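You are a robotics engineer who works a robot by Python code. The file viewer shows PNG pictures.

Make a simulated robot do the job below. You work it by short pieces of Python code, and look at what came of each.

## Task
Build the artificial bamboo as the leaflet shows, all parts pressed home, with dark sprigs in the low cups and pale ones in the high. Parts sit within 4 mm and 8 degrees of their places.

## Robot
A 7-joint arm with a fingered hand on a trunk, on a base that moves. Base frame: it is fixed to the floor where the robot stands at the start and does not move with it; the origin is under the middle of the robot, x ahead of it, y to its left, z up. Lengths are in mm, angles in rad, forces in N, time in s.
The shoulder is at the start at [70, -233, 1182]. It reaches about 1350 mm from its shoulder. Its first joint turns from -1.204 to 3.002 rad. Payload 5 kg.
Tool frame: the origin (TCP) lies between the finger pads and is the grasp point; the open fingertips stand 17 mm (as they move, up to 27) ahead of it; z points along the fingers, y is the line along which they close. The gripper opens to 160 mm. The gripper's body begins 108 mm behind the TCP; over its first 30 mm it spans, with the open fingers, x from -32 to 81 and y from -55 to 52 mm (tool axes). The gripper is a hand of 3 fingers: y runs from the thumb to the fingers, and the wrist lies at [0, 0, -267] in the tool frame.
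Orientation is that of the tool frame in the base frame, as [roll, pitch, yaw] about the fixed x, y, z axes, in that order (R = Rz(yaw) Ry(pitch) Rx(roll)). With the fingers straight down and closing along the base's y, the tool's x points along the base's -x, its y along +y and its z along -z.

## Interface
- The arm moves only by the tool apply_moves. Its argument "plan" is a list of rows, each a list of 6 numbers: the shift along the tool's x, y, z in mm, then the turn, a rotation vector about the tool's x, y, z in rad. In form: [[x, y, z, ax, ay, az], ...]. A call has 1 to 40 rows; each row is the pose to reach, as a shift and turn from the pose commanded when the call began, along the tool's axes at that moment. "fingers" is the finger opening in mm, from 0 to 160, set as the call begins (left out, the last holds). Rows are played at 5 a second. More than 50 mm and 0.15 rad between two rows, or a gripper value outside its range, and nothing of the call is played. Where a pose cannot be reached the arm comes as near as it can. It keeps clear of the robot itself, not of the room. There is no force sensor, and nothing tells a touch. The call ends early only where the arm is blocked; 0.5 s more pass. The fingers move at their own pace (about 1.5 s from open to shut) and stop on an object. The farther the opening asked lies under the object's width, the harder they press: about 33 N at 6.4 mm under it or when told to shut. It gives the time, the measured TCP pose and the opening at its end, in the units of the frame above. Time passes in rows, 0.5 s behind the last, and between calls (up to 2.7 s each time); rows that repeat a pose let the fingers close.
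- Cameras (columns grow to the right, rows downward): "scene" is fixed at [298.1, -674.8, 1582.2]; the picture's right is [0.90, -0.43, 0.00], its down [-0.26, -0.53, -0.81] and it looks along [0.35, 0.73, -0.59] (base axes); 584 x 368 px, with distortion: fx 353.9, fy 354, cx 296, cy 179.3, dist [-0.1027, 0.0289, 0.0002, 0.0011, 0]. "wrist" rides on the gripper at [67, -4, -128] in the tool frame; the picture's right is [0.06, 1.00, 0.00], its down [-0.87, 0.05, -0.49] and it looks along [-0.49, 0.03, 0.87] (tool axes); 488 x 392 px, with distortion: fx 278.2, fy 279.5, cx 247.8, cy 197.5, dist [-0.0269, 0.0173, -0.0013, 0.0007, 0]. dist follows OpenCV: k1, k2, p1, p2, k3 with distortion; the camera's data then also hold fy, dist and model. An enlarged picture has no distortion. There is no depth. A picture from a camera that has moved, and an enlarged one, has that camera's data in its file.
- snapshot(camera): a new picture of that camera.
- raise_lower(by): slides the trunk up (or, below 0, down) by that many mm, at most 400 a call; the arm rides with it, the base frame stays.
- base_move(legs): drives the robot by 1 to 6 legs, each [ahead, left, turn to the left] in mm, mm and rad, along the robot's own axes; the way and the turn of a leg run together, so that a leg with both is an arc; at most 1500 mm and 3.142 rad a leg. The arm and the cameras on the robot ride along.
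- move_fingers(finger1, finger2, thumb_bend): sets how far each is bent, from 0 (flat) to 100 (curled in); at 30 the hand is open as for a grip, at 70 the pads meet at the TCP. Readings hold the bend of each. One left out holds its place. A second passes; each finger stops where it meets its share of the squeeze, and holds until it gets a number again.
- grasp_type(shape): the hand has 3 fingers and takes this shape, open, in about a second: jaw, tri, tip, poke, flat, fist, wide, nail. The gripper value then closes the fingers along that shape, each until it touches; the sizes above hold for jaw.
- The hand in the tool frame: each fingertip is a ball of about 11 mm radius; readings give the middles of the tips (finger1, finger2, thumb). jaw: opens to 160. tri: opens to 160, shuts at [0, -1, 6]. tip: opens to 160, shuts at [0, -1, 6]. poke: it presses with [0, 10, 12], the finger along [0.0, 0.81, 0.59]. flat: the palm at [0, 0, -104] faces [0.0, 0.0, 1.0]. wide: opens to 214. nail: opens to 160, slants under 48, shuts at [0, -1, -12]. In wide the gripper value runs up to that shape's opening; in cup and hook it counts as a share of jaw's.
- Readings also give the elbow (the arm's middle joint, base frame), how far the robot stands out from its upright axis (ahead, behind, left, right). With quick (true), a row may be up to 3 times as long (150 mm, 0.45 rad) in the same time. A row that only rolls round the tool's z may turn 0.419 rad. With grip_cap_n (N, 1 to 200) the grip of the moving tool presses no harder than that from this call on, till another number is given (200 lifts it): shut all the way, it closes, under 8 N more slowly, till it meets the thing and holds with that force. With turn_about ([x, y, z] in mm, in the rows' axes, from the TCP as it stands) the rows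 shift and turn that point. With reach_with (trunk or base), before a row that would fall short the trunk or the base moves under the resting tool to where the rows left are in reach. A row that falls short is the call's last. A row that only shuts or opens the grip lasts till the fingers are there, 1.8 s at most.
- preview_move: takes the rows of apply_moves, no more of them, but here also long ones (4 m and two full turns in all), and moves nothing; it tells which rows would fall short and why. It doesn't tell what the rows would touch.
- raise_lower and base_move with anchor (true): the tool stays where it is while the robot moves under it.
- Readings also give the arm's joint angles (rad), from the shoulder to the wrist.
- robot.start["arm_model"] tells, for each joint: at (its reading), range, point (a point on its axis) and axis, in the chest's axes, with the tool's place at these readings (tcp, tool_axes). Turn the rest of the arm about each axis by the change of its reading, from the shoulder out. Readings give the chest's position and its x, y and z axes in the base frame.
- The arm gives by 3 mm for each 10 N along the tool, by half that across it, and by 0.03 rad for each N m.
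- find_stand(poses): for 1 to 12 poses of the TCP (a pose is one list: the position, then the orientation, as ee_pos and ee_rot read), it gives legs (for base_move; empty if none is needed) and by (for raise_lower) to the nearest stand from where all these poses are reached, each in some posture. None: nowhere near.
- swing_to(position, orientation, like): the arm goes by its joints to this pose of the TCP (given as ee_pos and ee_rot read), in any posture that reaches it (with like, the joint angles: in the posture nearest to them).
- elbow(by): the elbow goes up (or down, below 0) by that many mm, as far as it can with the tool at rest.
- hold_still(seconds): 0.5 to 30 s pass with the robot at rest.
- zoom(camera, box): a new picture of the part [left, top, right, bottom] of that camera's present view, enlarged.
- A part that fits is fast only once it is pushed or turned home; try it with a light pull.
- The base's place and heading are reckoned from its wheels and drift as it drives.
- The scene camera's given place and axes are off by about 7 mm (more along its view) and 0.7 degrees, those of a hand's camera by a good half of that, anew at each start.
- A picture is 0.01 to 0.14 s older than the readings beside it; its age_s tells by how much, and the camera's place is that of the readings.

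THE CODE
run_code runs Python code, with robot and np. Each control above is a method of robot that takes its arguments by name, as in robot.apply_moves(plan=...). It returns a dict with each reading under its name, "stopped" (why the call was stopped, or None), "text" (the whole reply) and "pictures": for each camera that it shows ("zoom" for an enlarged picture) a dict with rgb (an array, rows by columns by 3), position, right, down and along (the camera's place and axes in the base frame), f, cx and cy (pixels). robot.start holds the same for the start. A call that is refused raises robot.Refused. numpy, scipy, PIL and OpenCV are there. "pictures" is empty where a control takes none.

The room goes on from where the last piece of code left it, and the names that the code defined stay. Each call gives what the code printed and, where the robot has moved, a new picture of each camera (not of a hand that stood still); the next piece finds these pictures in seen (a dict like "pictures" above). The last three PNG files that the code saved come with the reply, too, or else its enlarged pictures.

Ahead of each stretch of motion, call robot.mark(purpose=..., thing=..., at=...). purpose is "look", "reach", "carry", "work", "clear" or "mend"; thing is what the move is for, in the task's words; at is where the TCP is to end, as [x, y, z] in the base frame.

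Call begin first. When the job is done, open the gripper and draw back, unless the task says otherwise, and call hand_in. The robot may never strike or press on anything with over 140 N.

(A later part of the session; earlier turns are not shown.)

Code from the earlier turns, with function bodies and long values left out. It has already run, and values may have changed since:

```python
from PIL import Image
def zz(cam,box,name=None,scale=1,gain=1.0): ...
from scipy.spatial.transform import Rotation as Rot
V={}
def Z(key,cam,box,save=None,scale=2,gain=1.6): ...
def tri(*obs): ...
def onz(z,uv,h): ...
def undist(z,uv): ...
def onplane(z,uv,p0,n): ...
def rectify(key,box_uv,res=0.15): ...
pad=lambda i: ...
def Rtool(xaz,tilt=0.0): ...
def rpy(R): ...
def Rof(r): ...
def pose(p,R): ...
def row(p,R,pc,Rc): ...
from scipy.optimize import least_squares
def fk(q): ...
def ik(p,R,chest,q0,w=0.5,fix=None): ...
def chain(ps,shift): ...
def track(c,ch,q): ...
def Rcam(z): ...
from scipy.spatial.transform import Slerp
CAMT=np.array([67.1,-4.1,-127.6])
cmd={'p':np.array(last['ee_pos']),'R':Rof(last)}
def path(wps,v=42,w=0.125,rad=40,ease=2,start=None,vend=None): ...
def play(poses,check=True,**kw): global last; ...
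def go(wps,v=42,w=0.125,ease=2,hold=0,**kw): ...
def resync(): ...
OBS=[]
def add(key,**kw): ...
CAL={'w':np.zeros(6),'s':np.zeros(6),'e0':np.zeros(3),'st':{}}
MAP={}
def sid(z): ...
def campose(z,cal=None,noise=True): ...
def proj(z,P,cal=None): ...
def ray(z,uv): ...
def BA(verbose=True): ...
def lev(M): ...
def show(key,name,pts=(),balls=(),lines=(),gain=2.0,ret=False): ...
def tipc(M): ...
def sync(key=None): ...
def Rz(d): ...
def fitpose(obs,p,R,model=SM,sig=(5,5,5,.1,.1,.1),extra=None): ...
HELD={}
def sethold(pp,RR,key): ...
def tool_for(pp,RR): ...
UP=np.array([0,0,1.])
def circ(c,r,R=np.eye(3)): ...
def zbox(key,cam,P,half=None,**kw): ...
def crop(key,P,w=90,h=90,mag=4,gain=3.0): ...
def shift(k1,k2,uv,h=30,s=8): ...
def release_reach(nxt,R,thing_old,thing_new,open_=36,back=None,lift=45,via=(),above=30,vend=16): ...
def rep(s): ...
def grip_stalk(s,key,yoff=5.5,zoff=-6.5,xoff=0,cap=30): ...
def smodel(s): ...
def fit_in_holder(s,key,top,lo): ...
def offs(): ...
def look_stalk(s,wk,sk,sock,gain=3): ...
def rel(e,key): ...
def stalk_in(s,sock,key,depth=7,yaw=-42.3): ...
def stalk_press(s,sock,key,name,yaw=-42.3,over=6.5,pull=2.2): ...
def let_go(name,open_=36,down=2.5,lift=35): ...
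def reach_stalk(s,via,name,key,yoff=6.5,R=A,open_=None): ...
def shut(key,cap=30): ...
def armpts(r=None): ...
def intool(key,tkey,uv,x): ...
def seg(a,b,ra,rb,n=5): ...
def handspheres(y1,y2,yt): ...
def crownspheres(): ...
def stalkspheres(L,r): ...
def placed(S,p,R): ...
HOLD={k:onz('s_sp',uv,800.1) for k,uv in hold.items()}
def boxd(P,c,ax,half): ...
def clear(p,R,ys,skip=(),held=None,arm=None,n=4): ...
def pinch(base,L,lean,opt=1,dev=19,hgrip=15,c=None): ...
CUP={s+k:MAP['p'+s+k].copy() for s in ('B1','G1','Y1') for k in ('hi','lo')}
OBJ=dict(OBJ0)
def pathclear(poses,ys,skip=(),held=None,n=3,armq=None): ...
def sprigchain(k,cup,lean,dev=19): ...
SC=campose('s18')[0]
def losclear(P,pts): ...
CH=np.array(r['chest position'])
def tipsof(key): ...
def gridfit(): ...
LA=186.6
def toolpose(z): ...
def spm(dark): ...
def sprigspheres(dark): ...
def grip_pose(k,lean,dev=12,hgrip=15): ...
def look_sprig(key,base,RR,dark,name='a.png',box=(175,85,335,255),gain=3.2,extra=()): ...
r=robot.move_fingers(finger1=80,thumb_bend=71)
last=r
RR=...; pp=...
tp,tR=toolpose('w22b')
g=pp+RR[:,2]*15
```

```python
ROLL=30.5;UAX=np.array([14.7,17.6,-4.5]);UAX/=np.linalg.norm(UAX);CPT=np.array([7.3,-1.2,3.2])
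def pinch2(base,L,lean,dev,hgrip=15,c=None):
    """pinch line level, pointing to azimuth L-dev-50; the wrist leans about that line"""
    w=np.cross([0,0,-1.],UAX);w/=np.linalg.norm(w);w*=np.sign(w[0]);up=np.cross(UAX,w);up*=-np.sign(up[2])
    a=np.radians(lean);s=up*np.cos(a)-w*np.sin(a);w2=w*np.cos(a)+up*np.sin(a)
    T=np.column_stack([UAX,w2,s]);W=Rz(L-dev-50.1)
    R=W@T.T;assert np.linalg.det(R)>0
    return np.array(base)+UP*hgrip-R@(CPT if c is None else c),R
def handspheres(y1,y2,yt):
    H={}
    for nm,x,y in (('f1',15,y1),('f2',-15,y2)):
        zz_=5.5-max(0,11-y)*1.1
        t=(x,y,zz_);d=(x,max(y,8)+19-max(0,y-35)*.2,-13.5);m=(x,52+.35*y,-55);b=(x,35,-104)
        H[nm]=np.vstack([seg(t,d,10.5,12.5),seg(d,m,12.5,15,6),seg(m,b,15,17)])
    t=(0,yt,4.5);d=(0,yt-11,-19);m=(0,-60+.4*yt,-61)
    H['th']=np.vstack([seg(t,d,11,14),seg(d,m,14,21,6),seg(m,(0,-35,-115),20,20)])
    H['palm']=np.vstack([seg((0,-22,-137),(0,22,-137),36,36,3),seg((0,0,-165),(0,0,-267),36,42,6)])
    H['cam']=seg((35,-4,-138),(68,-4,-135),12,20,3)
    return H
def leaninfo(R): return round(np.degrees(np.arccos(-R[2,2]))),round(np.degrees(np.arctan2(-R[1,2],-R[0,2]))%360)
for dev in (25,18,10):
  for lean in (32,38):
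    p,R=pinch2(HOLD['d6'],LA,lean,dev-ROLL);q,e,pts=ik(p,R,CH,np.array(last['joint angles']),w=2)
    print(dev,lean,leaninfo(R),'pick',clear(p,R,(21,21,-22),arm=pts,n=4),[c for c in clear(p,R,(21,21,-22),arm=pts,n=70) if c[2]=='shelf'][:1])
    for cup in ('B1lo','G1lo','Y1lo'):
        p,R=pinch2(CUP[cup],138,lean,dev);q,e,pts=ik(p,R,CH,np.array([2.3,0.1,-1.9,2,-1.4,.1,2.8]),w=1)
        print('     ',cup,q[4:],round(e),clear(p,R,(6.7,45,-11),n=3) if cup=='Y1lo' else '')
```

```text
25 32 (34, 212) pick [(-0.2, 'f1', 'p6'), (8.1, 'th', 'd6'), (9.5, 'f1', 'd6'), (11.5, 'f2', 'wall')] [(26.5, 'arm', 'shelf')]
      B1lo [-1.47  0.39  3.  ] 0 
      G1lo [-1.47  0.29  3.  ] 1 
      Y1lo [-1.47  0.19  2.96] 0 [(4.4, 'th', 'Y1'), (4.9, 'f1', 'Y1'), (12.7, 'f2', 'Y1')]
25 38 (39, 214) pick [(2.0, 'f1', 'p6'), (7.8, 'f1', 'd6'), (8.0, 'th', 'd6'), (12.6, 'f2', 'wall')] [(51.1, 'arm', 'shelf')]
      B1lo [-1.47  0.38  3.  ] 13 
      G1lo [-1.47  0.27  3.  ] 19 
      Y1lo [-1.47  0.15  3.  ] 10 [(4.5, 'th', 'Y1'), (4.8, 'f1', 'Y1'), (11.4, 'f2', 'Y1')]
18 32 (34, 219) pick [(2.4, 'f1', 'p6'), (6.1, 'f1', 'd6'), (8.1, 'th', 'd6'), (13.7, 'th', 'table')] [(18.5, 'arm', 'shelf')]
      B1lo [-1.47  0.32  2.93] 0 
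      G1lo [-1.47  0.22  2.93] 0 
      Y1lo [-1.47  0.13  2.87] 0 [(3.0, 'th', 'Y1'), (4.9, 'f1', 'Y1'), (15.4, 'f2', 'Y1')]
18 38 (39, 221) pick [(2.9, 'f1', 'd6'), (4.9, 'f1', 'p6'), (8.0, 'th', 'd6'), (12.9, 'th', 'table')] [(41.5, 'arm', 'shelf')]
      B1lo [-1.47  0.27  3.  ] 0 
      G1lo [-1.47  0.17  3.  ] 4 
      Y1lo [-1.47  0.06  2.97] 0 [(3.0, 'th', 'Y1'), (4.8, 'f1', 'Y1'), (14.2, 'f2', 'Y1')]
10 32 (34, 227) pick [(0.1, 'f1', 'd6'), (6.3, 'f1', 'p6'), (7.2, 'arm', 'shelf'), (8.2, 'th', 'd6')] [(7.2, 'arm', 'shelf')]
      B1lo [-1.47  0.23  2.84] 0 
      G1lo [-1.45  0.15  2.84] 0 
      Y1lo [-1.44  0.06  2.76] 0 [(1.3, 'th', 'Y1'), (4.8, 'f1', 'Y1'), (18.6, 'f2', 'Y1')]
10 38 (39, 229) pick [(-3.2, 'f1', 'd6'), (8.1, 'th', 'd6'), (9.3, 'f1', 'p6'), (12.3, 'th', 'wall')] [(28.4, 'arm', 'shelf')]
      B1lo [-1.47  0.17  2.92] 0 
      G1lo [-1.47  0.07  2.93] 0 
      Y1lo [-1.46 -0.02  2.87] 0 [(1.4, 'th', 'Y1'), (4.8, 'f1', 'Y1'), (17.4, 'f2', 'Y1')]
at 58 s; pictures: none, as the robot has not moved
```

```python
def los(P,C,S,skipr=0):
    d=C-P;Ln=np.linalg.norm(d);d/=Ln;v=S[:,:3]-P;t=np.clip(v@d,skipr,Ln-25);return float((np.linalg.norm(v-np.outer(t,d),axis=1)-S[:,3]).min())
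def vis(cup,dark,lean,dev,hover=14,others=(),arm=None):
    L=138 if dark else 318;base=CUP[cup]+UP*hover;p,R=pinch2(base,L,lean,dev)
    H={k:placed(v,p,R) for k,v in handspheres(6.7,45,-11).items()}
    H['leaf']=placed(sprigspheres(dark)[14:],base,Rz(L))
    for o in ('B1','G1','Y1','G2','Y2','G3'): H[o]=OBJ[o][:16]
    for i,o in enumerate(others): H['o%d'%i]=o
    if arm is not None: H['arm']=np.vstack([seg(arm[5],arm[4],42,48,4),seg(arm[4],arm[3],48,65,12),seg(arm[3],arm[1],65,72,12)])
    out=[]
    for C,nm in ((p+R@CAMT,'w'),(SC,'s')):
        for P in (base-UP*7,CUP[cup]):
            b=min((los(P,C,S),k) for k,S in H.items() if not(nm=='w' and k in('cam','palm')));out.append(f'{nm}:{b[0]:.0f}{b[1]}')
    return out
oY=placed(sprigspheres(1),CUP['Y1lo'],Rz(138));oG=placed(sprigspheres(1),CUP['G1lo'],Rz(138))
for lean in (0,15,25,33):
    print(lean,'G1lo',vis('G1lo',1,lean,22,others=[oY]),'B1lo',vis('B1lo',1,lean,22,others=[oY,oG]),'Y1lo',vis('Y1lo',1,lean,22),'G1hi',vis('G1hi',0,lean,22))
for dz in (0,-100):
    for cup in ('B1lo','G1lo','Y1lo'):
        p,R=pinch2(CUP[cup],138,33,21);q,e,pts=ik(p,R,CH+UP*dz,np.array([2.3,0.1,-1.9,2,-1.4,.1,2.8]),w=1)
        ch_=[(np.array([700,-200,900.]),cmd['R']),(np.array([560,-100,950.]),cmd['R']),(np.array([500,100,1010.]),pinch2(CUP[cup],160,33,21)[1]),(p+UP*50,R),(p,R)]
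        print(dz,cup,q,round(e),pts[3].round(),round(losclear(CUP[cup],pts)),robot.preview_move(plan=[row(a-UP*dz,b,cmd['p'],cmd['R']) for a,b in ch_])['text'][:90].split('\n')[0])
```

```text
0 G1lo ['w:-4f1', 'w:-2f1', 's:2th', 's:1o0'] B1lo ['w:-4f1', 'w:-2f1', 's:3th', 's:2o1'] Y1lo ['w:-4f1', 'w:-2f1', 's:0th', 's:6th'] G1hi ['w:-4f1', 'w:-2f1', 's:2f1', 's:8f1']
15 G1lo ['w:-3leaf', 'w:-3leaf', 's:2th', 's:1o0'] B1lo ['w:-3leaf', 'w:-3leaf', 's:3th', 's:2o1'] Y1lo ['w:-3leaf', 'w:-3leaf', 's:0th', 's:6th'] G1hi ['w:-3leaf', 'w:-2leaf', 's:2f1', 's:8f1']
25 G1lo ['w:-3leaf', 'w:-2leaf', 's:2th', 's:1o0'] B1lo ['w:-3leaf', 'w:-2leaf', 's:3th', 's:2o1'] Y1lo ['w:-3leaf', 'w:-2leaf', 's:0th', 's:6th'] G1hi ['w:-2leaf', 'w:-0leaf', 's:2f1', 's:7f1']
33 G1lo ['w:4leaf', 'w:6leaf', 's:2th', 's:1o0'] B1lo ['w:4leaf', 'w:6leaf', 's:3th', 's:2o1'] Y1lo ['w:4leaf', 'w:6leaf', 's:0th', 's:6th'] G1hi ['w:5leaf', 'w:7leaf', 's:2f1', 's:7f1']
0 B1lo [ 2.36 -0.15 -1.93  1.88 -1.47  0.34  2.97] 0 [ 363.  150. 1446.] 215 every row is in reach
0 G1lo [ 2.34  0.04 -1.97  2.06 -1.47  0.24  2.98] 0 [ 382.   45. 1443.] 207 every row is in reach
0 Y1lo [ 2.34  0.24 -2.04  2.2  -1.47  0.15  2.92] 0 [ 375.  -68. 1438.] 195 every row is in reach
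-100 B1lo [ 2.52 -0.13 -1.93  1.81 -1.47  0.48  2.83] 0 [ 300.  139. 1404.] 217 every row is in reach
-100 G1lo [ 2.49  0.07 -1.96  2.   -1.47  0.38  2.84] 0 [ 318.   31. 1403.] 204 every row is in reach
-100 Y1lo [ 2.5   0.26 -2.02  2.14 -1.47  0.3   2.78] 0 [ 308.  -80. 1397.] 190 every row is in reach
at 58 s; pictures: scene, wrist
```

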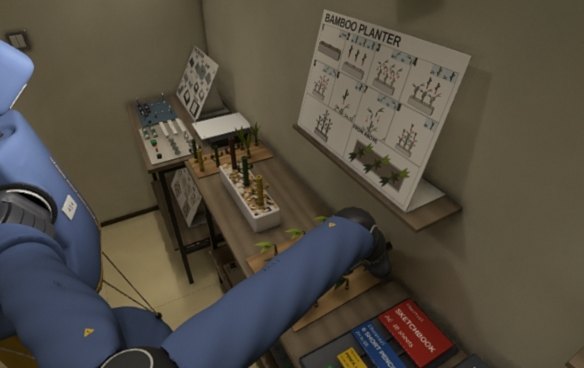

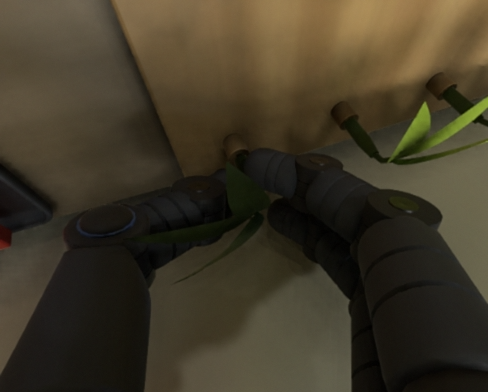

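```python
robot.mark(purpose='mend',thing='dark sprig',at=list(pinch2(HOLD['d6'],LA,33,21-ROLL)[0]))
r=robot.move_fingers(finger1=66,thumb_bend=66);last=r;print(r['bend'],r['fingertips'],r['finger_gap'],r['ee_pos'],r['t'])
look_sprig('w23',HOLD['d6'],Rz(LA),1)
```

```text
[66.0, 64.0, 66.0] [[15.9, 19.3, 5.5], [-14.9, 22.5, 6.3], [-0.1, -20.8, 4.6]] 27.7 [777.9, -191.0, 823.9] 58.9
w23 {'h': [394.0, 335.0], 't': [472.0, 516.0], 'b': [503.0, 555.0], 'l': [882.0, 151.0], 'r': [218.0, 355.0], 'm': [765.0, 518.0], 'peg': [374.0, 288.0]}
at 59 s; pictures: scene, wrist, a.png
```

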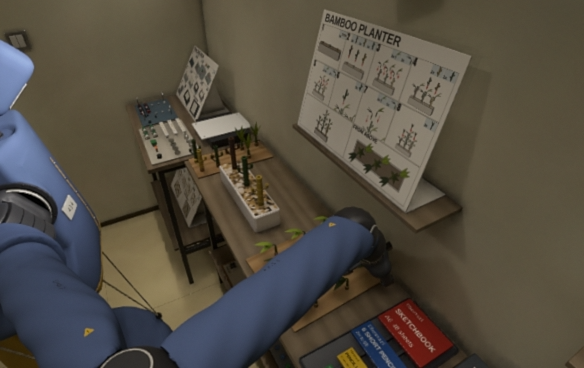

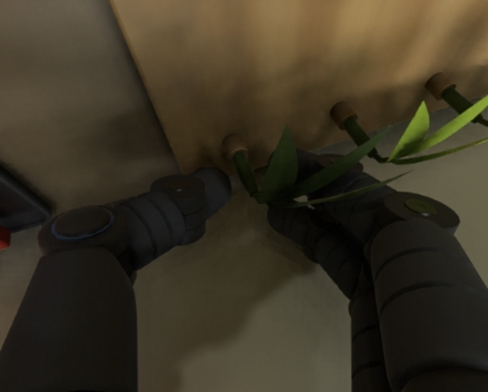

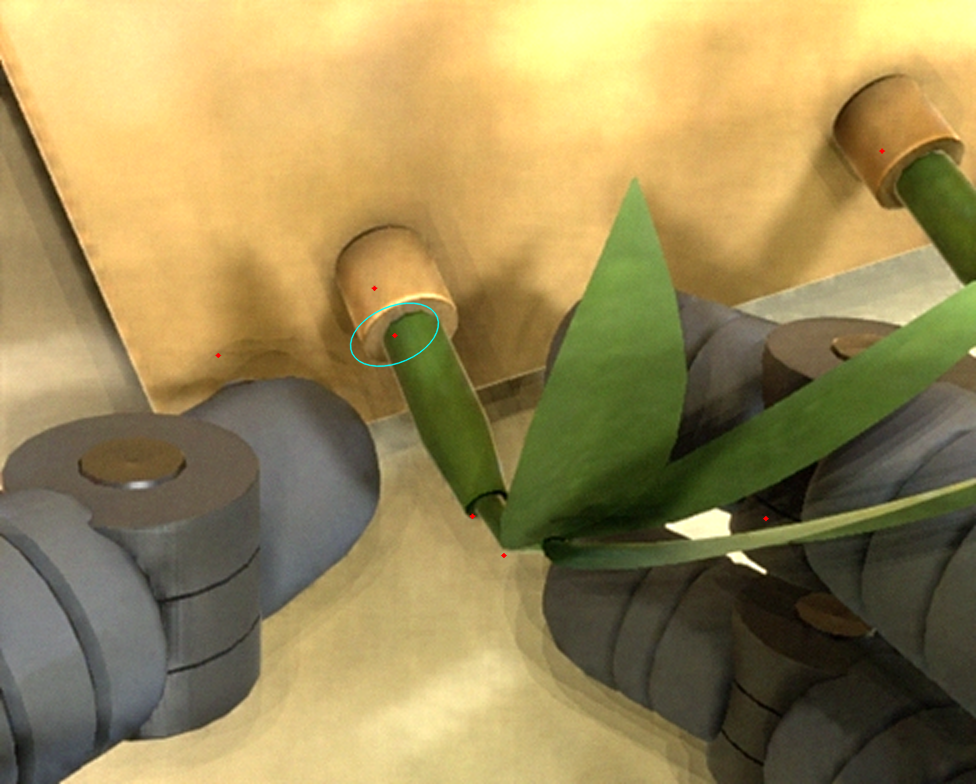

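```python
Z('w23b','wrist',[215,85,425,235],'a.png',2,3.5)
zbox('s23','scene',HOLD['d6']+[-20,0,30]);print(shift('s20','s23',(298,620),25))
```

```text
(array([-8.02, -1.96]), 0.99)
at 59 s; pictures: a.png
```

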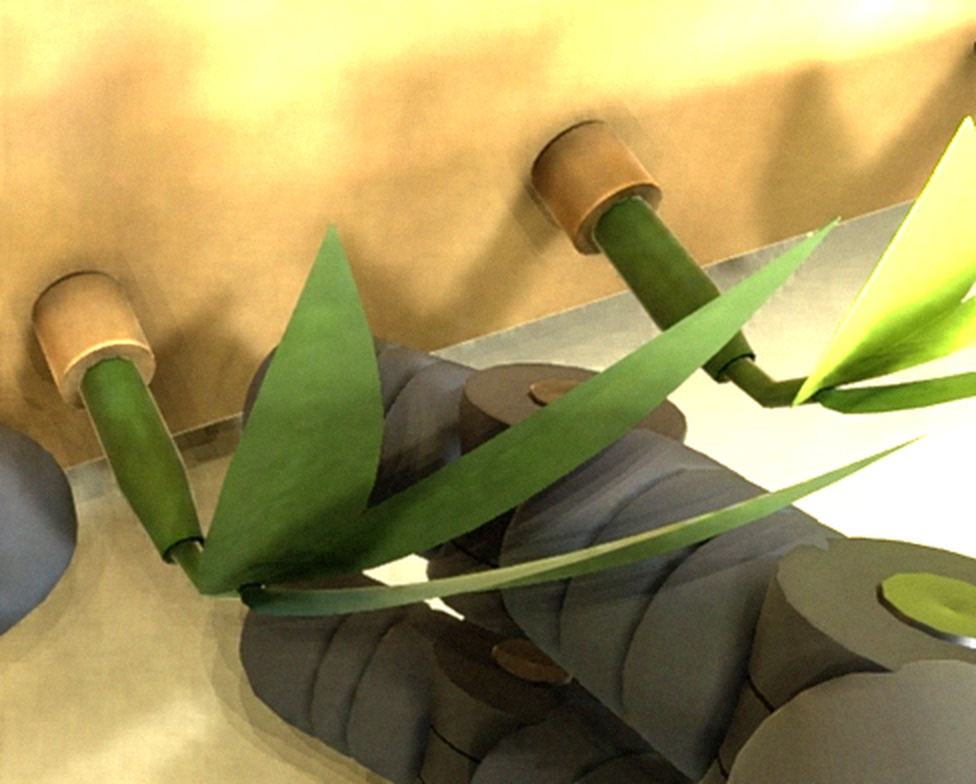

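```python
pp,RR=fitpose([('w23b','r',(333,223)),('w23b','l',(841,217)),('w23b','m',(925,435),2.5),('w23b','t',(183,551),2),('w23b','h',(109,375),2)],HOLD['d6'],Rz(LA-28),spm(1),sig=(3,3,1,.1,.1,.5))
print(pp-HOLD['d6'],onz('w23b',(616,218),800.1)-HOLD['p6'])
La=np.degrees(np.arctan2(RR[1,0],RR[0,0]))%360
OBJ['d6']=placed(sprigspheres(1),pp,RR);OBJ['p6']=placed(sprigspheres(0),HOLD['p6']+[-1.3,1.5,0],Rz(LA))
tp,tR=toolpose('w23b');ap,_=armpts()
print('now',clear(tp,tR,(19.3,22.5,-20.8),arm=ap,n=5))
for dev in (21,15):
    e=pinch2(pp+RR[:,2]*15-UP*15,La,33,dev-ROLL);q,er,pts=ik(*e,CH,np.array(last['joint angles']),w=2)
    print(dev,leaninfo(e[1]),np.degrees(Rot.from_matrix(e[1]@tR.T).as_rotvec()),e[0]-tp,clear(*e,(19.3,22.5,-20.8),arm=pts,n=6))
```

```text
fit [ 774.33 -188.19  799.77] tilt [-0.15 -1.08] yaw 167.0 sd [0.19 0.19 0.17] [0.16 0.12 0.13] res [-0.3 -0.1 -0.4  0.6  0.6 -0.4  1.2  0.8 -0.7 -1.2]
[-0.47  2.11 -0.26] [-0.76  1.7   0.06]
now [(2.3, 'f1', 'd6'), (6.7, 'th', 'd6'), (6.8, 'f2', 'wall'), (8.3, 'f1', 'p6'), (11.3, 'th', 'table')]
21 (35, 197) [-8.2  -3.41 -4.07] [-0.63  0.97 -0.52] [(-1.0, 'f1', 'p6'), (6.5, 'f2', 'wall'), (6.9, 'th', 'd6'), (7.2, 'f1', 'd6'), (13.6, 'th', 'table'), (14.5, 'f1', 'table')]
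15 (35, 203) [-8.01 -3.84  1.92] [-0.6   1.44 -0.52] [(-1.0, 'f1', 'p6'), (3.1, 'f1', 'd6'), (6.9, 'th', 'd6'), (8.6, 'f2', 'wall'), (13.6, 'th', 'table'), (14.5, 'f1', 'table')]
at 59 s; pictures: none, as the robot has not moved
```

```python
e=pinch2(pp+RR[:,2]*15-UP*15,La,33,21-ROLL)
rv=Rot.from_matrix(e[1]@tR.T).as_rotvec()*np.array([.7,.7,1]);R=Rot.from_rotvec(rv).as_matrix()@tR
e=(pp+RR[:,2]*15-R@CPT,R);print(clear(*e,(19.3,22.5,-20.8),n=3))
a=rel(e,'w23b');go([(a[0],a[1],5)],ease=1,w=.08)
look_sprig('w24',pp,RR,1,box=(190,85,400,255))
```

```text
[(2.0, 'f1', 'p6'), (6.3, 'f2', 'wall'), (6.5, 'f1', 'd6')]
t 60.1 n 3 ee [776.7, -189.3, 823.5] err [-0.6  1.9  3. ] [ 0.04 -0.33  0.08] gap 27.0 tips [[15.9, 19.3, 5.5], [-14.9, 22.5, 6.3], [-0.1, -20.8, 4.6]] q [ 2.08  1.13 -2.12  1.8  -0.86  0.    0.8 ] stop None
w24 {'h': [236.0, 329.0], 't': [289.0, 517.0], 'b': [332.0, 559.0], 'l': [898.0, 265.0], 'r': [320.0, 274.0], 'm': [870.0, 542.0], 'peg': [223.0, 279.0]}
at 60 s; pictures: scene, wrist, a.png
```

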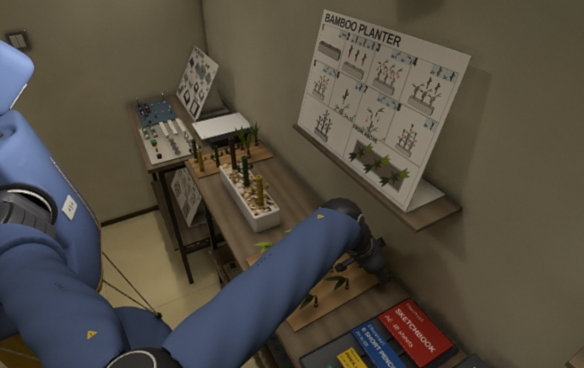

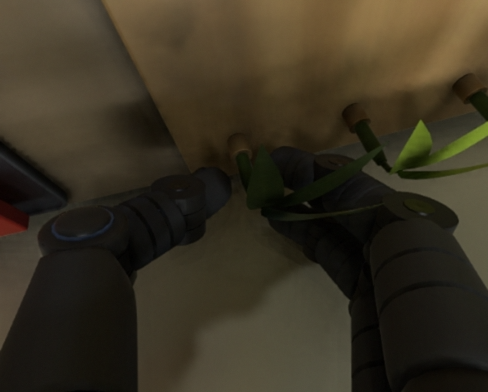

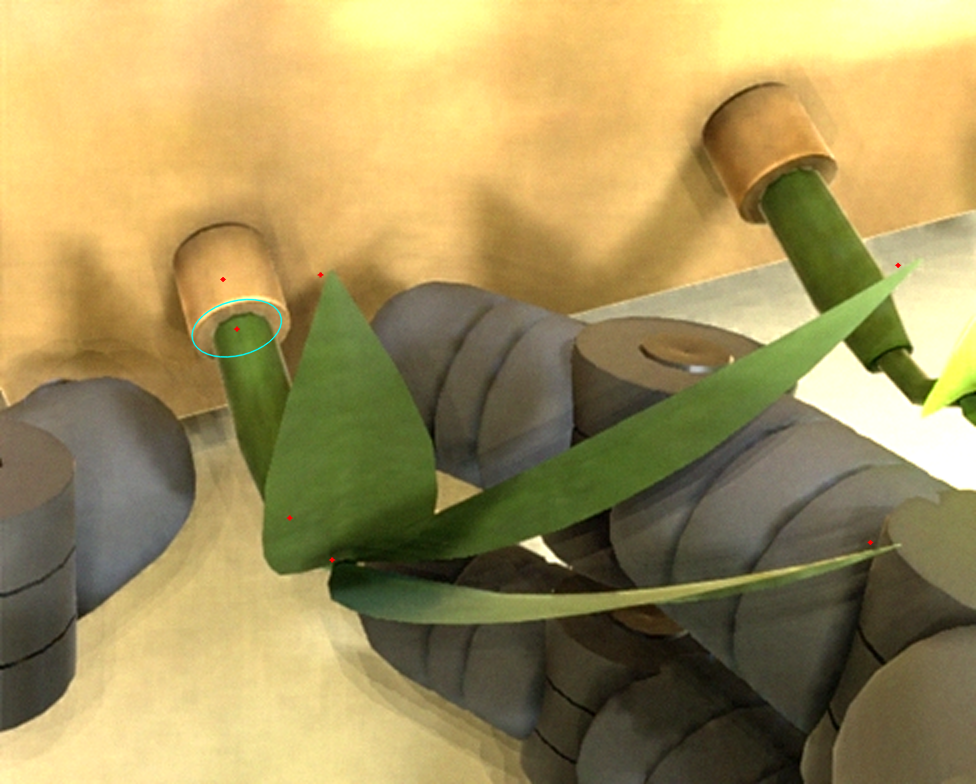

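```python
pp,RR=fitpose([('w24','r',(330,269)),('w24','l',(924,257),2.5),('w24','m',(903,544),2.5),('w24','h',(241,328),2)],pp,RR,spm(1),sig=(2,2,2,.02,.02,.05))
tp,tR=toolpose('w24');print(tR.T@(pp+RR[:,2]*15-tp))
r=robot.move_fingers(finger1=80,thumb_bend=71);last=r;print(r['bend'],r['fingertips'],r['finger_gap'],r['ee_pos'],r['t'])
look_sprig('w25',pp,Rz(ROLL)@RR,1,box=(150,100,350,280))
```

```text
fit [ 772.5  -187.87  801.11] tilt [-0.25 -0.98] yaw 167.3 sd [0.23 0.23 0.22] [0.18 0.15 0.18] res [-0.1  0.  -0.4  0.3  0.3 -0.1  0.2 -0.2]
[ 7.51 -0.61  3.05]
[73.0, 64.0, 70.0] [[15.1, 6.1, -0.6], [-14.9, 22.5, 6.3], [0.6, -10.0, 4.4]] 7.9 [776.7, -189.0, 823.3] 61.3
w25 {'h': [451.0, 246.0], 't': [498.0, 429.0], 'b': [498.0, 480.0], 'l': [604.0, 191.0], 'r': [-9.0, 420.0], 'm': [293.0, 647.0], 'peg': [439.0, 198.0]}
at 61 s; pictures: scene, wrist, a.png
```

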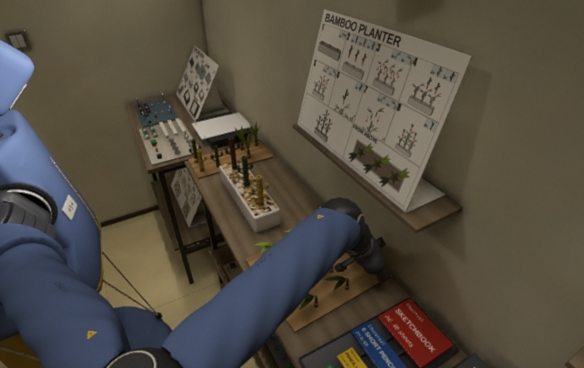

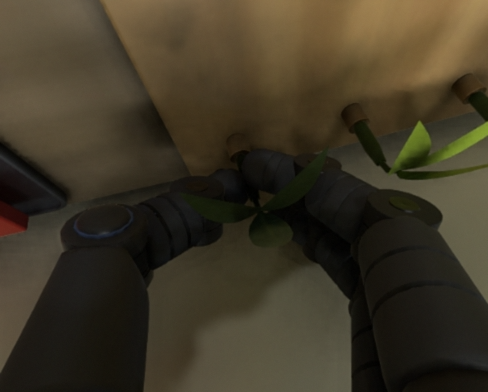

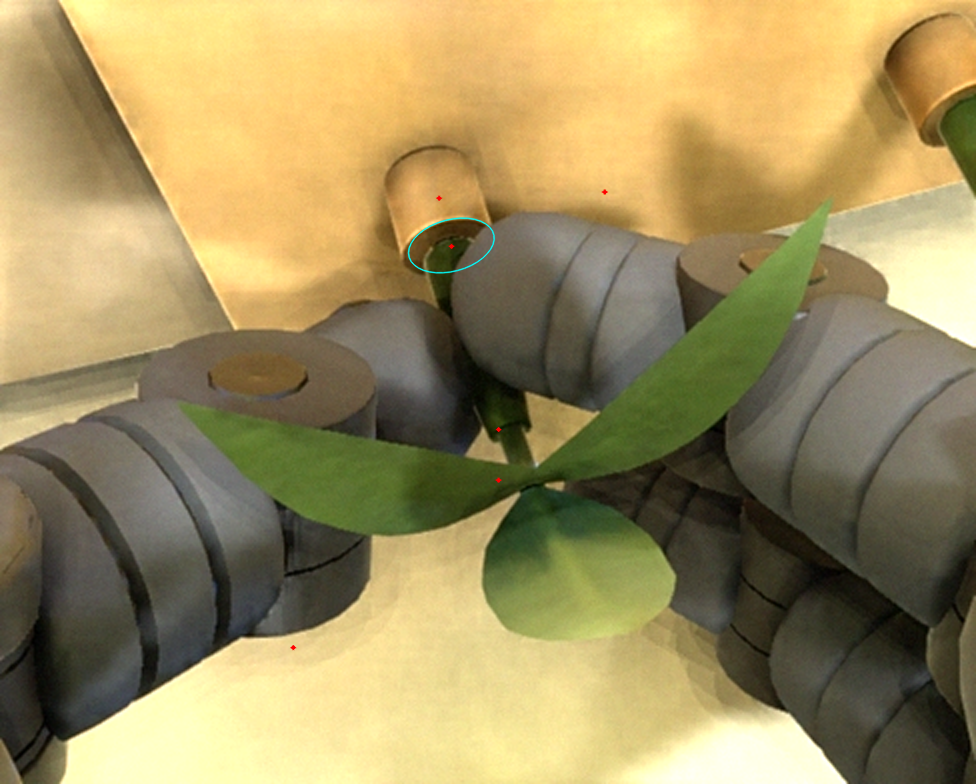

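```python
pp,RR=fitpose([('w25','r',(179,404)),('w25','l',(830,198)),('w25','t',(510,429),2),('w25','b',(535,482),3),('w25','h',(451,255),3)],pp,Rz(17)@RR,spm(1),sig=(3,3,3,.2,.2,.3))
sethold(pp,RR,'w25');tp,tR=toolpose('w25')
print('grip pt',tR.T@(pp+RR[:,2]*15-tp),(np.array(last['fingertips'][0])-np.array(last['fingertips'][2]))@HELD['R'])
for cup in ('B1lo',):
    p,R=tool_for(CUP[cup],Rz(138));q,e,pts=ik(p,R,CH,np.array([2.3,0.1,-1.9,2,-1.4,.1,2.8]),w=1)
    print(cup,leaninfo(R),q,e,[clear(p,R,(6.1,y2,-10),n=3) for y2 in (36,45)])
```

```text
fit [ 772.28 -188.07  801.62] tilt [1.93 2.34] yaw -171.3 sd [0.23 0.22 0.19] [0.18 0.15 0.16] res [ 0.2  0.  -0.2 -0.1  0.9  1.7 -1.3  0.  -0.2 -2.3]
grip pt [ 6.97 -0.02  2.69] [ 11.44 -19.02   1.38]
B1lo (37, 152) [ 2.33 -0.09 -1.87  1.99 -1.47  0.16  2.96] 0.001120651843304544 [[(2.6, 'th', 'B1'), (5.0, 'f1', 'B1'), (6.0, 'f2', 'B1')], [(2.6, 'th', 'B1'), (5.0, 'f1', 'B1'), (14.6, 'f2', 'B1')]]
at 61 s; pictures: none, as the robot has not moved
```

```python
c=onz('w20c',(57,638),788.3);print('board corner',c,'table edge there',797-.056*c[1])
print(clear(tp,tR,(6.1,41,-10),skip=('d6',),n=3))
def heldspheres(dark):
    S=sprigspheres(dark).copy();S[:3,3]=2;S[:3,2]=[-8,-4,0];return placed(S,HELD['p'],HELD['R'])
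def carry_wps(k,cup,L,key,hover=16,slant=(45,25),yvia=None):
    tp,tR=toolpose(key);up=tR@HELD['R'][:,2];e=tool_for(CUP[cup]+UP*hover,Rz(L))
    sl=Slerp([0,1],Rot.from_matrix([tR,e[1]]));Rs=lambda s:sl(s).as_matrix()
    w=[(tp+up*15,tR,8)]
    x0=tp[0]
    if x0>700: w+=[(tp+[-18,0,48],tR,30),(tp+[-95,5,108],tR)]
    else: w+=[(tp+[-12,0,60],tR,35),(tp+[-40,10,112],tR)]
    return w,e,Rs,tp,tR
w,e,Rs,tp,tR=carry_wps('d6','B1lo',138,'w25')
Lv=Rz(138)[:,0]
w+=[(np.array([545,-40,985.]),Rs(.3)),(np.array([478,130,1020.]),Rs(.65)),(e[0]+[-50,-50,62],Rs(1)),(e[0]+Lv*14+UP*32,e[1],30),(e[0],e[1],14)]
ps=path(w,start=(tp,tR));print(len(ps),pathclear(ps[3:],(6.1,41,-10),skip=('d6',),held=heldspheres(1),n=8,armq=np.array(last['joint angles'])))
def tocmd(ps,tp,tR):
    dp=cmd['p']-tp;dR=tR.T@cmd['R'];return [(p+dp,R@dR) for p,R in ps]
print(robot.preview_move(plan=[row(p,R,cmd['p'],cmd['R']) for p,R in tocmd(ps,tp,tR)])['text'].split('\n')[0])
```

```text
board corner [ 811.75 -219.23  788.3 ] table edge there 809.2768401735107
[(5.3, 'f1', 'p6'), (6.1, 'f2', 'wall'), (16.4, 'th', 'table')]
28 [(2.5, 'th', 'B1'), (4.3, 'held', 'B1'), (11.4, 'f1', 'B1'), (12.6, 'f2', 'B1'), (22.1, 'f1', 'p6'), (22.1, 'f2', 'wall'), (32.7, 'arm', 'shelf'), (32.7, 'palm', 'shelf')]
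every row is in reach
at 61 s; pictures: scene, wrist
```

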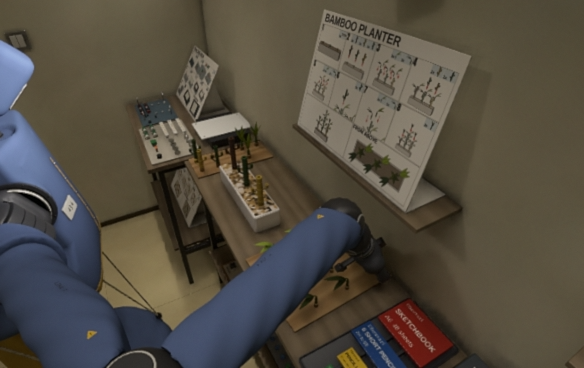

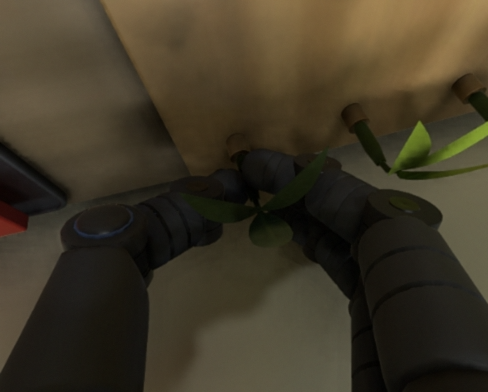

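```python
robot.mark(purpose='carry',thing='dark sprig',at=list(tool_for(CUP['B1lo'],Rz(138))[0]))
r=robot.move_fingers(finger2=55);last=r;print(r['bend'],r['fingertips'])
play(tocmd(path(w[:2],start=(tp,tR),ease=1.2),tp,tR))
def heldpose(key):
    tp,tR=toolpose(key);return tp+tR@HELD['p'],tR@HELD['R']
Z('w26','wrist',[150,100,350,280]);look_sprig('w26',*heldpose('w26'),1,box=(150,100,350,280))
```

```text
[73.0, 55.0, 69.0] [[14.9, 5.3, 0.1], [-14.6, 40.6, 7.0], [-0.4, -12.6, 3.8]]
t 63.5 n 5 ee [759.3, -191.4, 869.7] err [ 0.  -0.2  1.2] [ 0.12 -0.46  0.14] gap 8.1 tips [[14.9, 5.3, 0.1], [-14.6, 40.6, 7.0], [-0.4, -12.6, 3.8]] q [ 2.13  1.16 -2.08  1.83 -0.95  0.02  0.82] stop None
w26 {'h': [450.0, 248.0], 't': [512.0, 432.0], 'b': [531.0, 482.0], 'l': [830.0, 198.0], 'r': [179.0, 404.0], 'm': [632.0, 636.0], 'peg': [434.0, 199.0]}
at 64 s; pictures: scene, wrist, a.png
```

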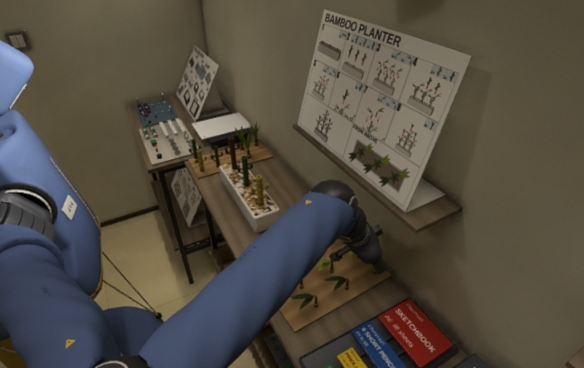

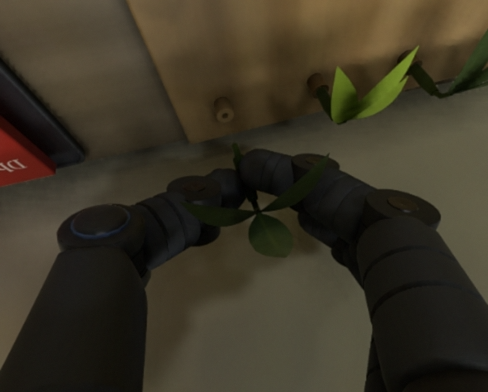

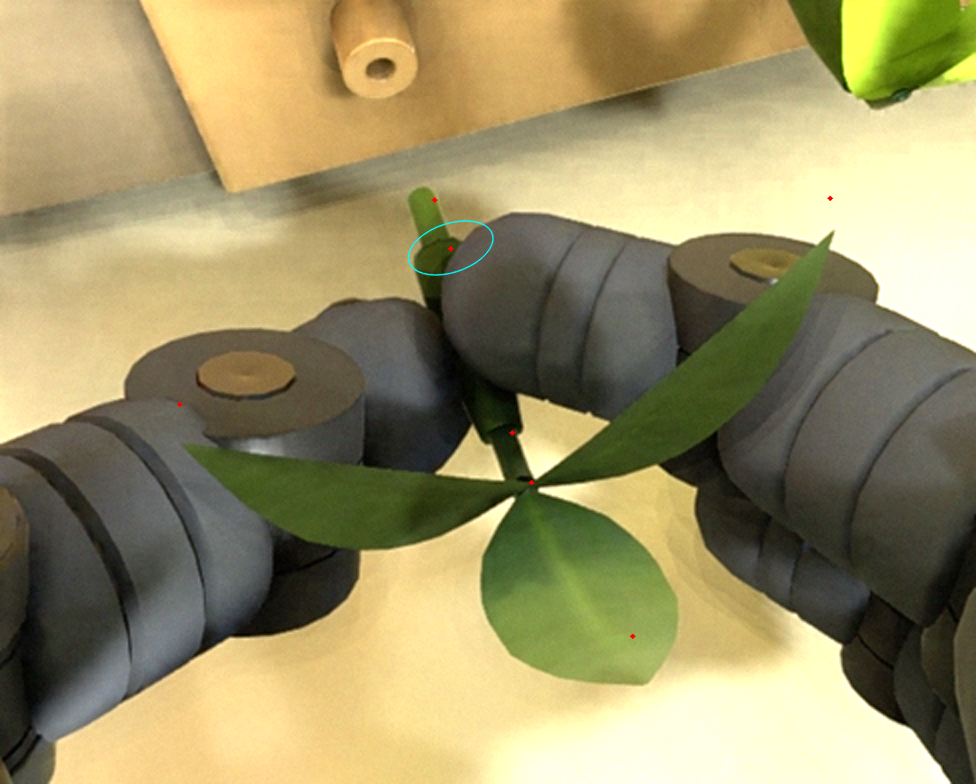

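```python
pp,RR=fitpose([('w26','r',(184,444)),('w26','l',(834,230)),('w26','m',(648,682),3),('w26','t',(503,436),2),('w26','b',(527,485),3),('w26','h',(438,254),3),('w26','peg',(421,197),3)],*heldpose('w26'),spm(1),sig=(3,3,3,.2,.2,.3))
sethold(pp,RR,'w26');tp,tR=toolpose('w26')
print('grip pt',tR.T@(pp+RR[:,2]*15-tp),(np.array(last['fingertips'][0])-np.array(last['fingertips'][2]))@HELD['R'])
e=tool_for(CUP['B1lo']+UP*18+Lv*3,Rz(138));sl=Slerp([0,1],Rot.from_matrix([tR,e[1]]));Rs=lambda s:sl(s).as_matrix()
w=[(tp+[-77,5,60],tR),(np.array([545,-40,985.]),Rs(.3)),(np.array([478,130,1020.]),Rs(.65)),(e[0]+[-50,-50,60],Rs(1)),(e[0]+Lv*14+UP*30,e[1],30),(e[0],e[1],14)]
ps=path(w,start=(tp,tR));print(leaninfo(e[1]),len(ps),pathclear(ps,(5.3,41,-12.6),skip=('d6',),held=heldspheres(1),n=5,armq=np.array(last['joint angles'])))
play(tocmd(ps,tp,tR))
def look_cup(wk,sk,cup,dark,gain=3.2):
    Z(wk,'wrist',[150,90,350,280]);zbox(sk,'scene',CUP[cup]+UP*20);pp,RR=heldpose(wk);m=spm(dark)
    for k in (wk,sk): print(k,{n:proj(k,pp+RR@v).round().tolist() for n,v in m.items()},'cup',proj(k,CUP[cup]).round())
    show(wk,'a.png',pts=[pp+RR@v for v in m.values()]+[CUP[cup]],gain=gain)
    show(sk,'b.png',pts=[pp+RR@m[n] for n in ('peg','l','r','m')]+[CUP[cup]],gain=3)
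    return pp,RR
pp,RR=look_cup('w27','s27','B1lo',1)
```

```text
fit [ 754.69 -191.45  850.58] tilt [3.21 3.48] yaw -171.8 sd [0.2  0.17 0.17] [0.15 0.13 0.15] res [ 0.4 -0.5 -0.7 -0.5  0.3  1.3  0.3  0.1 -0.7  1.1  0.2 -1.5  0.1  0.9]
grip pt [ 6.7  -1.19  2.37] [ 11.11 -21.08   0.49]
(39, 153) 24 [(5.6, 'th', 'B1'), (6.6, 'held', 'B1'), (14.6, 'f2', 'B1'), (14.8, 'f1', 'B1'), (31.1, 'f1', 'p6')]
t 71.5 n 24 ee [538.7, 399.0, 970.0] err [-0.5  2.9  1. ] [ 0.14 -0.04  0.16] gap 7.7 tips [[14.9, 5.3, 0.1], [-14.6, 40.6, 7.0], [-0.4, -12.6, 3.8]] q [ 2.53 -0.15 -2.    2.02 -1.24  0.25  3.01] stop None
w27 {'h': [441.0, 278.0], 't': [503.0, 454.0], 'b': [523.0, 504.0], 'l': [815.0, 259.0], 'r': [201.0, 461.0], 'm': [641.0, 691.0], 'peg': [425.0, 231.0]} cup [393. 199.]
s27 {'h': [584.0, 378.0], 't': [571.0, 297.0], 'b': [541.0, 263.0], 'l': [392.0, 170.0], 'r': [326.0, 233.0], 'm': [327.0, 128.0], 'peg': [588.0, 401.0]} cup [599. 435.]
at 71 s; pictures: scene, wrist, a.png, b.png
```

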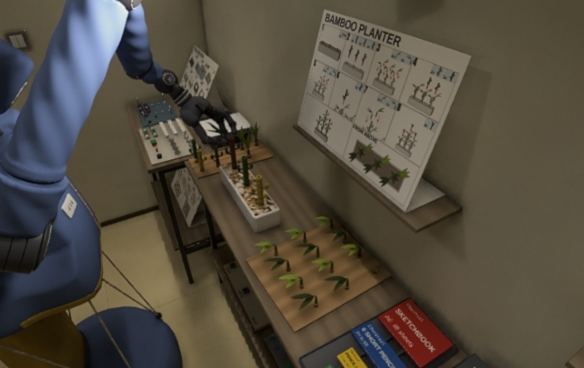

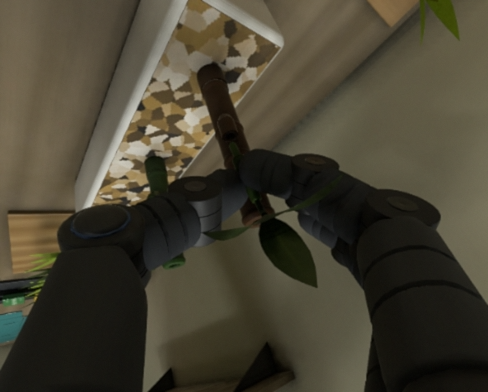

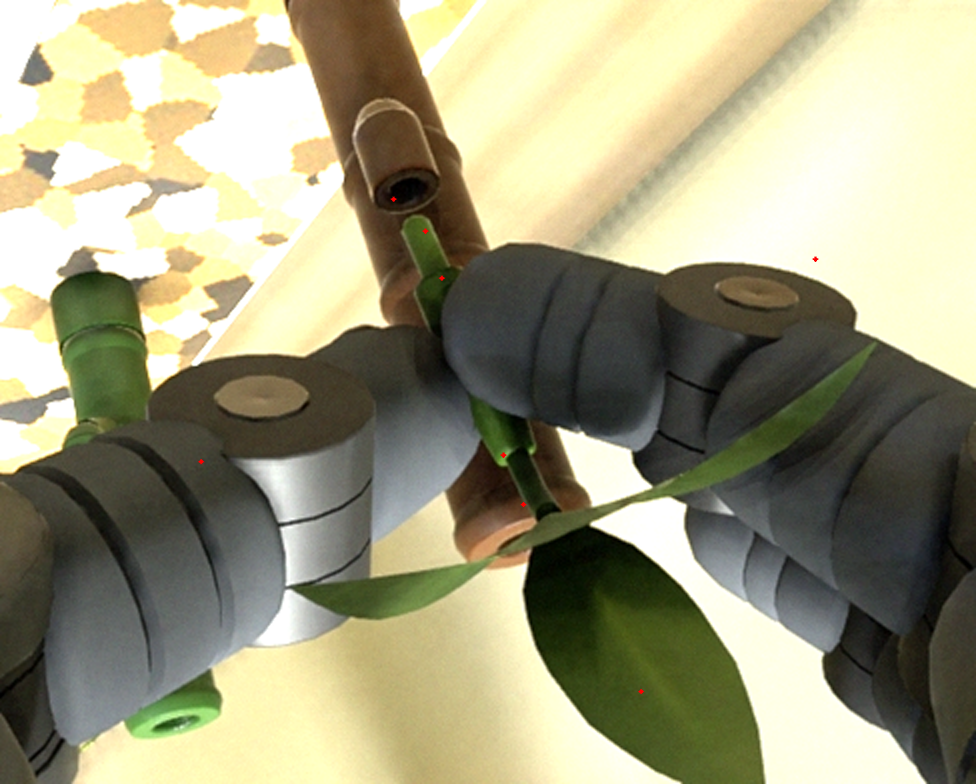

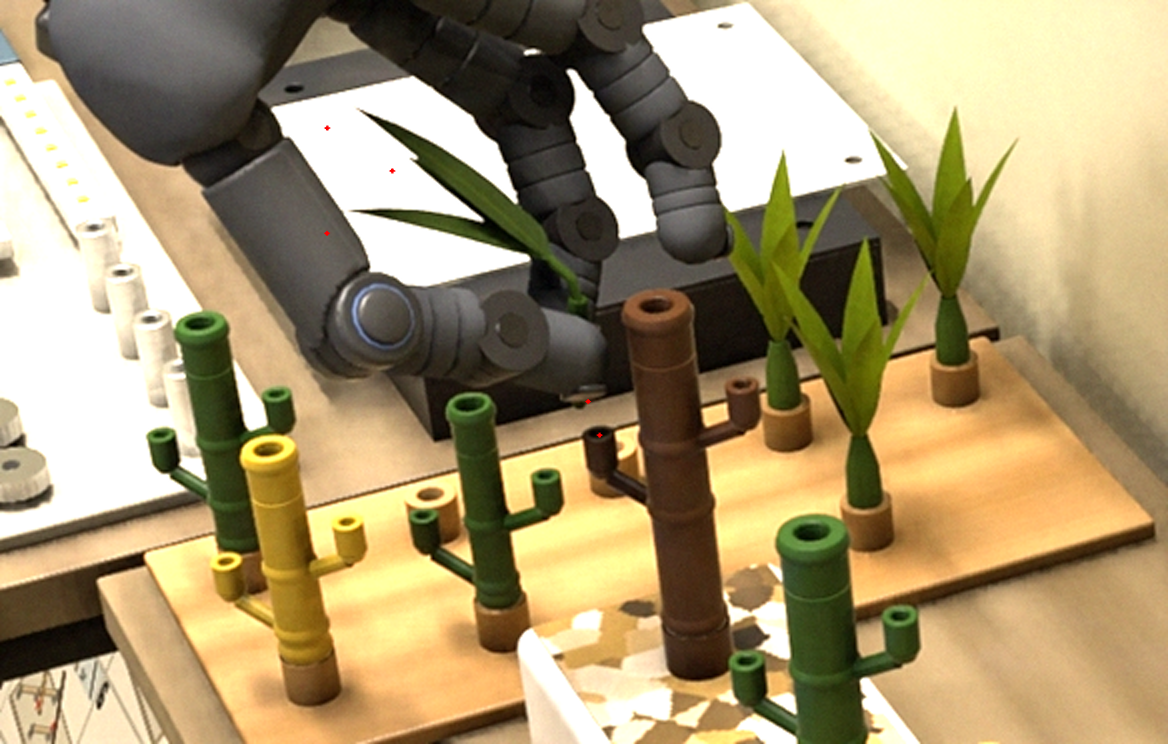

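```python
Z('w27b','wrist',[240,190,350,300],'a.png',2,3.2)
Image.fromarray(crop('s27',CUP['B1lo']+UP*22,w=110,h=110,mag=7,gain=4)).save('b.png')
add('w27',pB1lo=(407,189),pG1top=(177,721))
sd=BA(False);print(CAL['st'][sid(V['w27'])],proj('w27',MAP['pB1lo']),proj('w27',MAP['pG1top']),MAP['pB1lo'],CAL['w'])
H0=dict(HELD)
pp,RR=fitpose([('w27','r',(291,588)),('w27','l',(877,342)),('w27','t',(520,455),2),('w27','h',(438,283),3),('w27','peg',(416,228),3),('s27','m',(359,109)),('s27','l',(413,159)),('s27','r',(352,211)),('s27','peg',(579,403),2)],*heldpose('w27'),spm(1),sig=(5,5,5,.3,.3,.3))
sethold(pp,RR,'w27');tp,tR=toolpose('w27')
print('grip pt',tR.T@(pp+RR[:,2]*15-tp),(np.array(last['fingertips'][0])-np.array(last['fingertips'][2]))@HELD['R'])
print('turn in tool',np.degrees(Rot.from_matrix(HELD['R']@H0['R'].T).as_rotvec()),'stem dir',HELD['R'][:,2],last['joint angles'],last['elbow'])
```

```text
[-0.62 -0.92  0.13 -0.    0.   -0.  ] [406.23 189.47] [176.55 721.13] [540.88 398.23 932.78] [-1.66 -2.61 -2.14 -0.    0.01 -0.  ]
fit [538.51 400.73 950.49] tilt [ 7.75 -1.12] yaw 138.6 sd [0.2  0.19 0.16] [0.16 0.15 0.19] res [ 5.4 -1.6 -5.   1.5 -0.5  0.1  0.6 -2.   0.7  0.2 -3.7 -2.7 -3.5 -1.8 -5.6 -1.3  1.8  0.9]
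grip pt [ 5.21 -0.05  3.89] [ 10.85 -21.2    1.  ]
turn in tool [ 4.94  5.08 -2.47] stem dir [-0.59  0.41 -0.7 ] [2.534, -0.15, -2.004, 2.019, -1.243, 0.251, 3.009] [295.3, 151.8, 1505.2]
at 71 s; pictures: a.png, b.png
```

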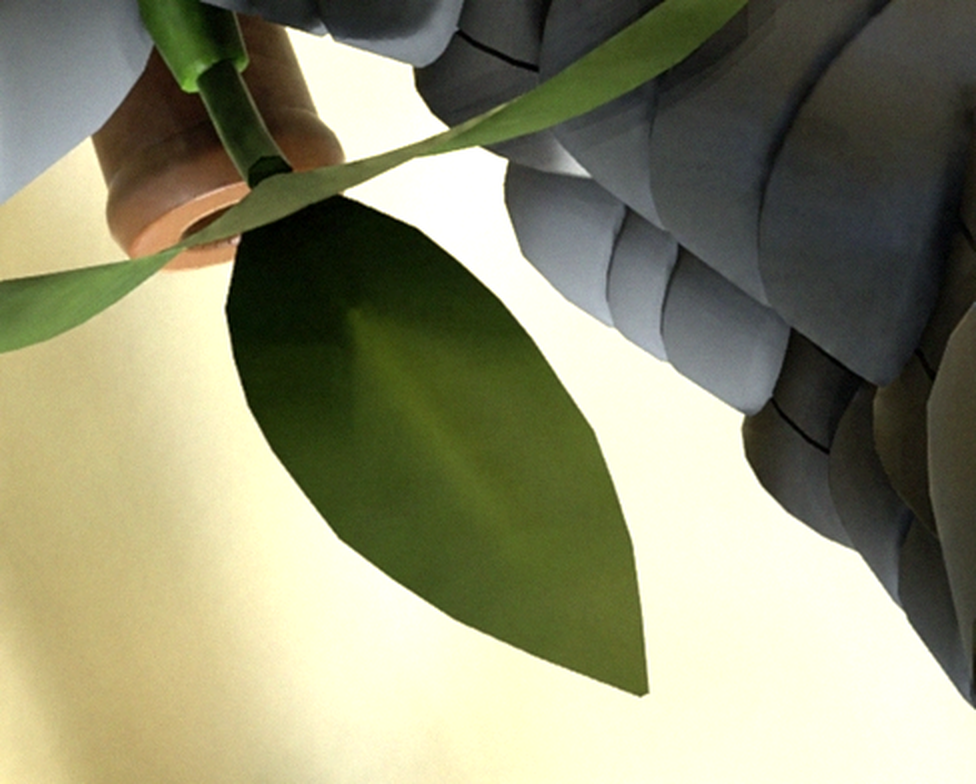

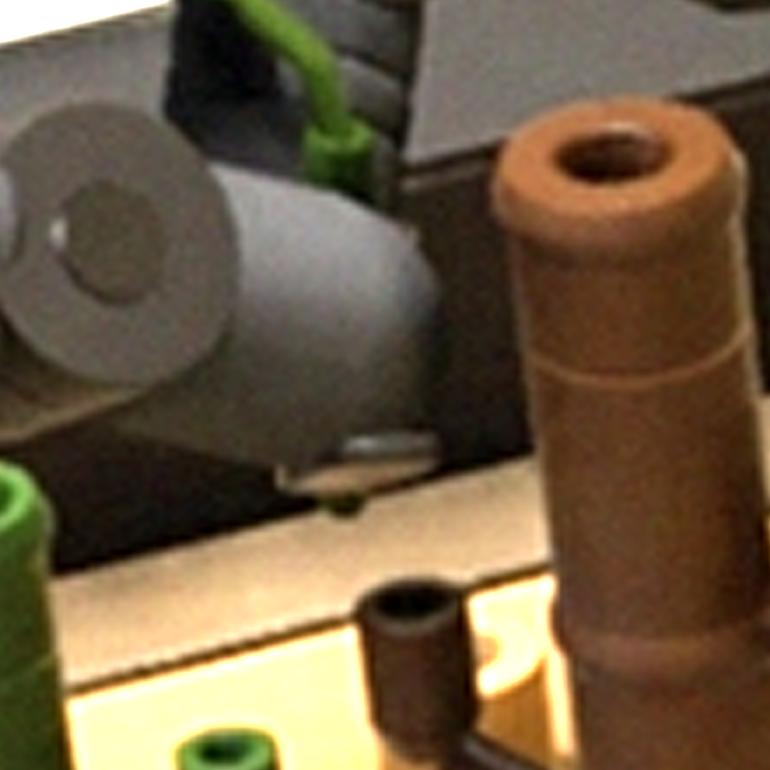

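```python
OBS[:]=[o for o in OBS if o[0]!='w27'];CAL['st'].pop(sid(V['w27']),None);sd=BA(False)
def joint(obs,static,p,R,model,wkey,sig=(5,5,5,.3,.3,.3),ssig=(1.2,1.2,1.2,.002,.002,.002),verbose=True):
    S=sid(V[wkey]);sg=np.r_[sig,ssig]
    def un(x): CAL['st'][S]=x[6:].copy();return p+x[:3],Rot.from_rotvec(x[3:6]).as_matrix()@R
    def f(x):
        pp,RR=un(x);e=[x/sg]
        for o in obs: e.append((proj(o[0],pp+RR@model[o[1]])-o[2])/(o[3] if len(o)>3 else 1.5))
        for o in static: e.append((proj(o[0],o[1])-o[2])/(o[3] if len(o)>3 else 1.5))
        return np.concatenate(e)
    s=least_squares(f,np.zeros(12),x_scale=sg);sd=np.sqrt(np.diag(np.linalg.inv(s.jac.T@s.jac)));pp,RR=un(s.x)
    if verbose: print('fit',pp,'tilt',np.degrees(RR[:2,2]),'yaw',np.degrees(np.arctan2(RR[1,0],RR[0,0])).round(1),'sd',sd[:3],'cam',s.x[6:9],np.degrees(s.x[9:]),'res',s.fun[12:].round(1).tolist())
    sethold(pp,RR,wkey);return pp,RR
ob=[('w27','r',(291,588),2.5),('w27','l',(877,342),2.5),('w27b','m',(646,695),5),('w27','t',(520,455),2),('w27','h',(438,283),3),('w27','peg',(416,228),3),('s27','m',(359,109)),('s27','l',(413,159)),('s27','r',(352,211)),('s27','peg',(579,403),2)]
pp,RR=joint(ob,[('w27',MAP['pB1lo'],(407,189)),('w27',MAP['pG1top'],(177,721),3)],pp,RR,spm(1),'w27')
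tp,tR=toolpose('w27')
print('grip pt',tR.T@(pp+RR[:,2]*15-tp),'turn in tool',np.degrees(Rot.from_matrix(HELD['R']@H0['R'].T).as_rotvec()),tp,last['ee_pos'],cmd['p'])
print('peg by two rays',tri(('w27',(416,228)),('s27',(579,403))),'t',tri(('w27',(520,455)),('s27',(577,300))),'cup',MAP['pB1lo'],tri(('w27',(407,189)),('s27',(599,435))))
```

```text
fit [538.71 399.8  949.71] tilt [ 7.86 -0.94] yaw 138.6 sd [0.24 0.27 0.23] cam [ 0.62 -2.47 -0.44] [-0.04  0.12 -0.12] res [1.9, 0.1, -1.2, 0.0, 0.1, 0.3, -0.6, 0.7, 0.3, -1.9, 0.3, 0.2, -0.9, -1.0, -0.9, 0.1, -2.9, 0.3, 3.6, 2.3, -0.9, -0.5, -0.7, 1.0]
grip pt [ 6.15 -0.19  3.27] turn in tool [ 4.98  4.96 -2.59] [541.31 395.85 970.43] [538.7, 399.0, 970.0] [539.17 396.1  969.01]
peg by two rays (array([536.16, 401.01, 943.09]), array([0.02, 0.02])) t (array([539.91, 401.41, 977.16]), array([0.39, 0.39])) cup [540.23 398.14 932.78] (array([540.31, 398.09, 932.71]), array([0.2, 0.2]))
at 71 s; pictures: none, as the robot has not moved
```

```python
RY=Rot.from_rotvec([0,-np.arctan(1/27.1),0]).as_matrix()
_spm=spm
def spm(dark):
    m={k:RY@v for k,v in _spm(dark).items()};m['peg']=np.array([0,0,-7.6]);return m
HELD['R']=HELD['R']@RY.T
for s in ('B1','G1','Y1'):
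    for k in ('hi','lo'): CUP[s+k]=MAP['p'+s+k].copy()
pp,RR=heldpose('w27');print(pp+RR@spm(1)['peg'],np.degrees(RR[:2,2]))
e=tool_for(CUP['B1lo']+UP*12.5,Rz(138));a=rel(e,'w27')
print(leaninfo(e[1]),clear(*tool_for(CUP['B1lo'],Rz(138)),(5.3,41,-12.6),skip=('d6',),n=3))
ps=path([(a[0],a[1],4)],ease=1,w=.06)
print(robot.preview_move(plan=[row(p,R,cmd['p'],cmd['R']) for p,R in ps+[(a[0]-UP*16,a[1])]])['text'].split('\n')[0])
```

```text
[537.87 399.74 942.16] [6.28 0.45]
(44, 156) [(4.3, 'th', 'B1'), (5.7, 'f1', 'B1'), (8.4, 'f2', 'B1')]
would fall short: row 3, 4 (row 3: joint 5, 7 at its end (1 is at the shoulder); short by 4.0 mm and 0.07 rad; the last pose is in reach with the trunk moved by -100.0 mm; with reach_with the robot looks for a place from which the rows are in reach)
at 71 s; pictures: scene, wrist
```

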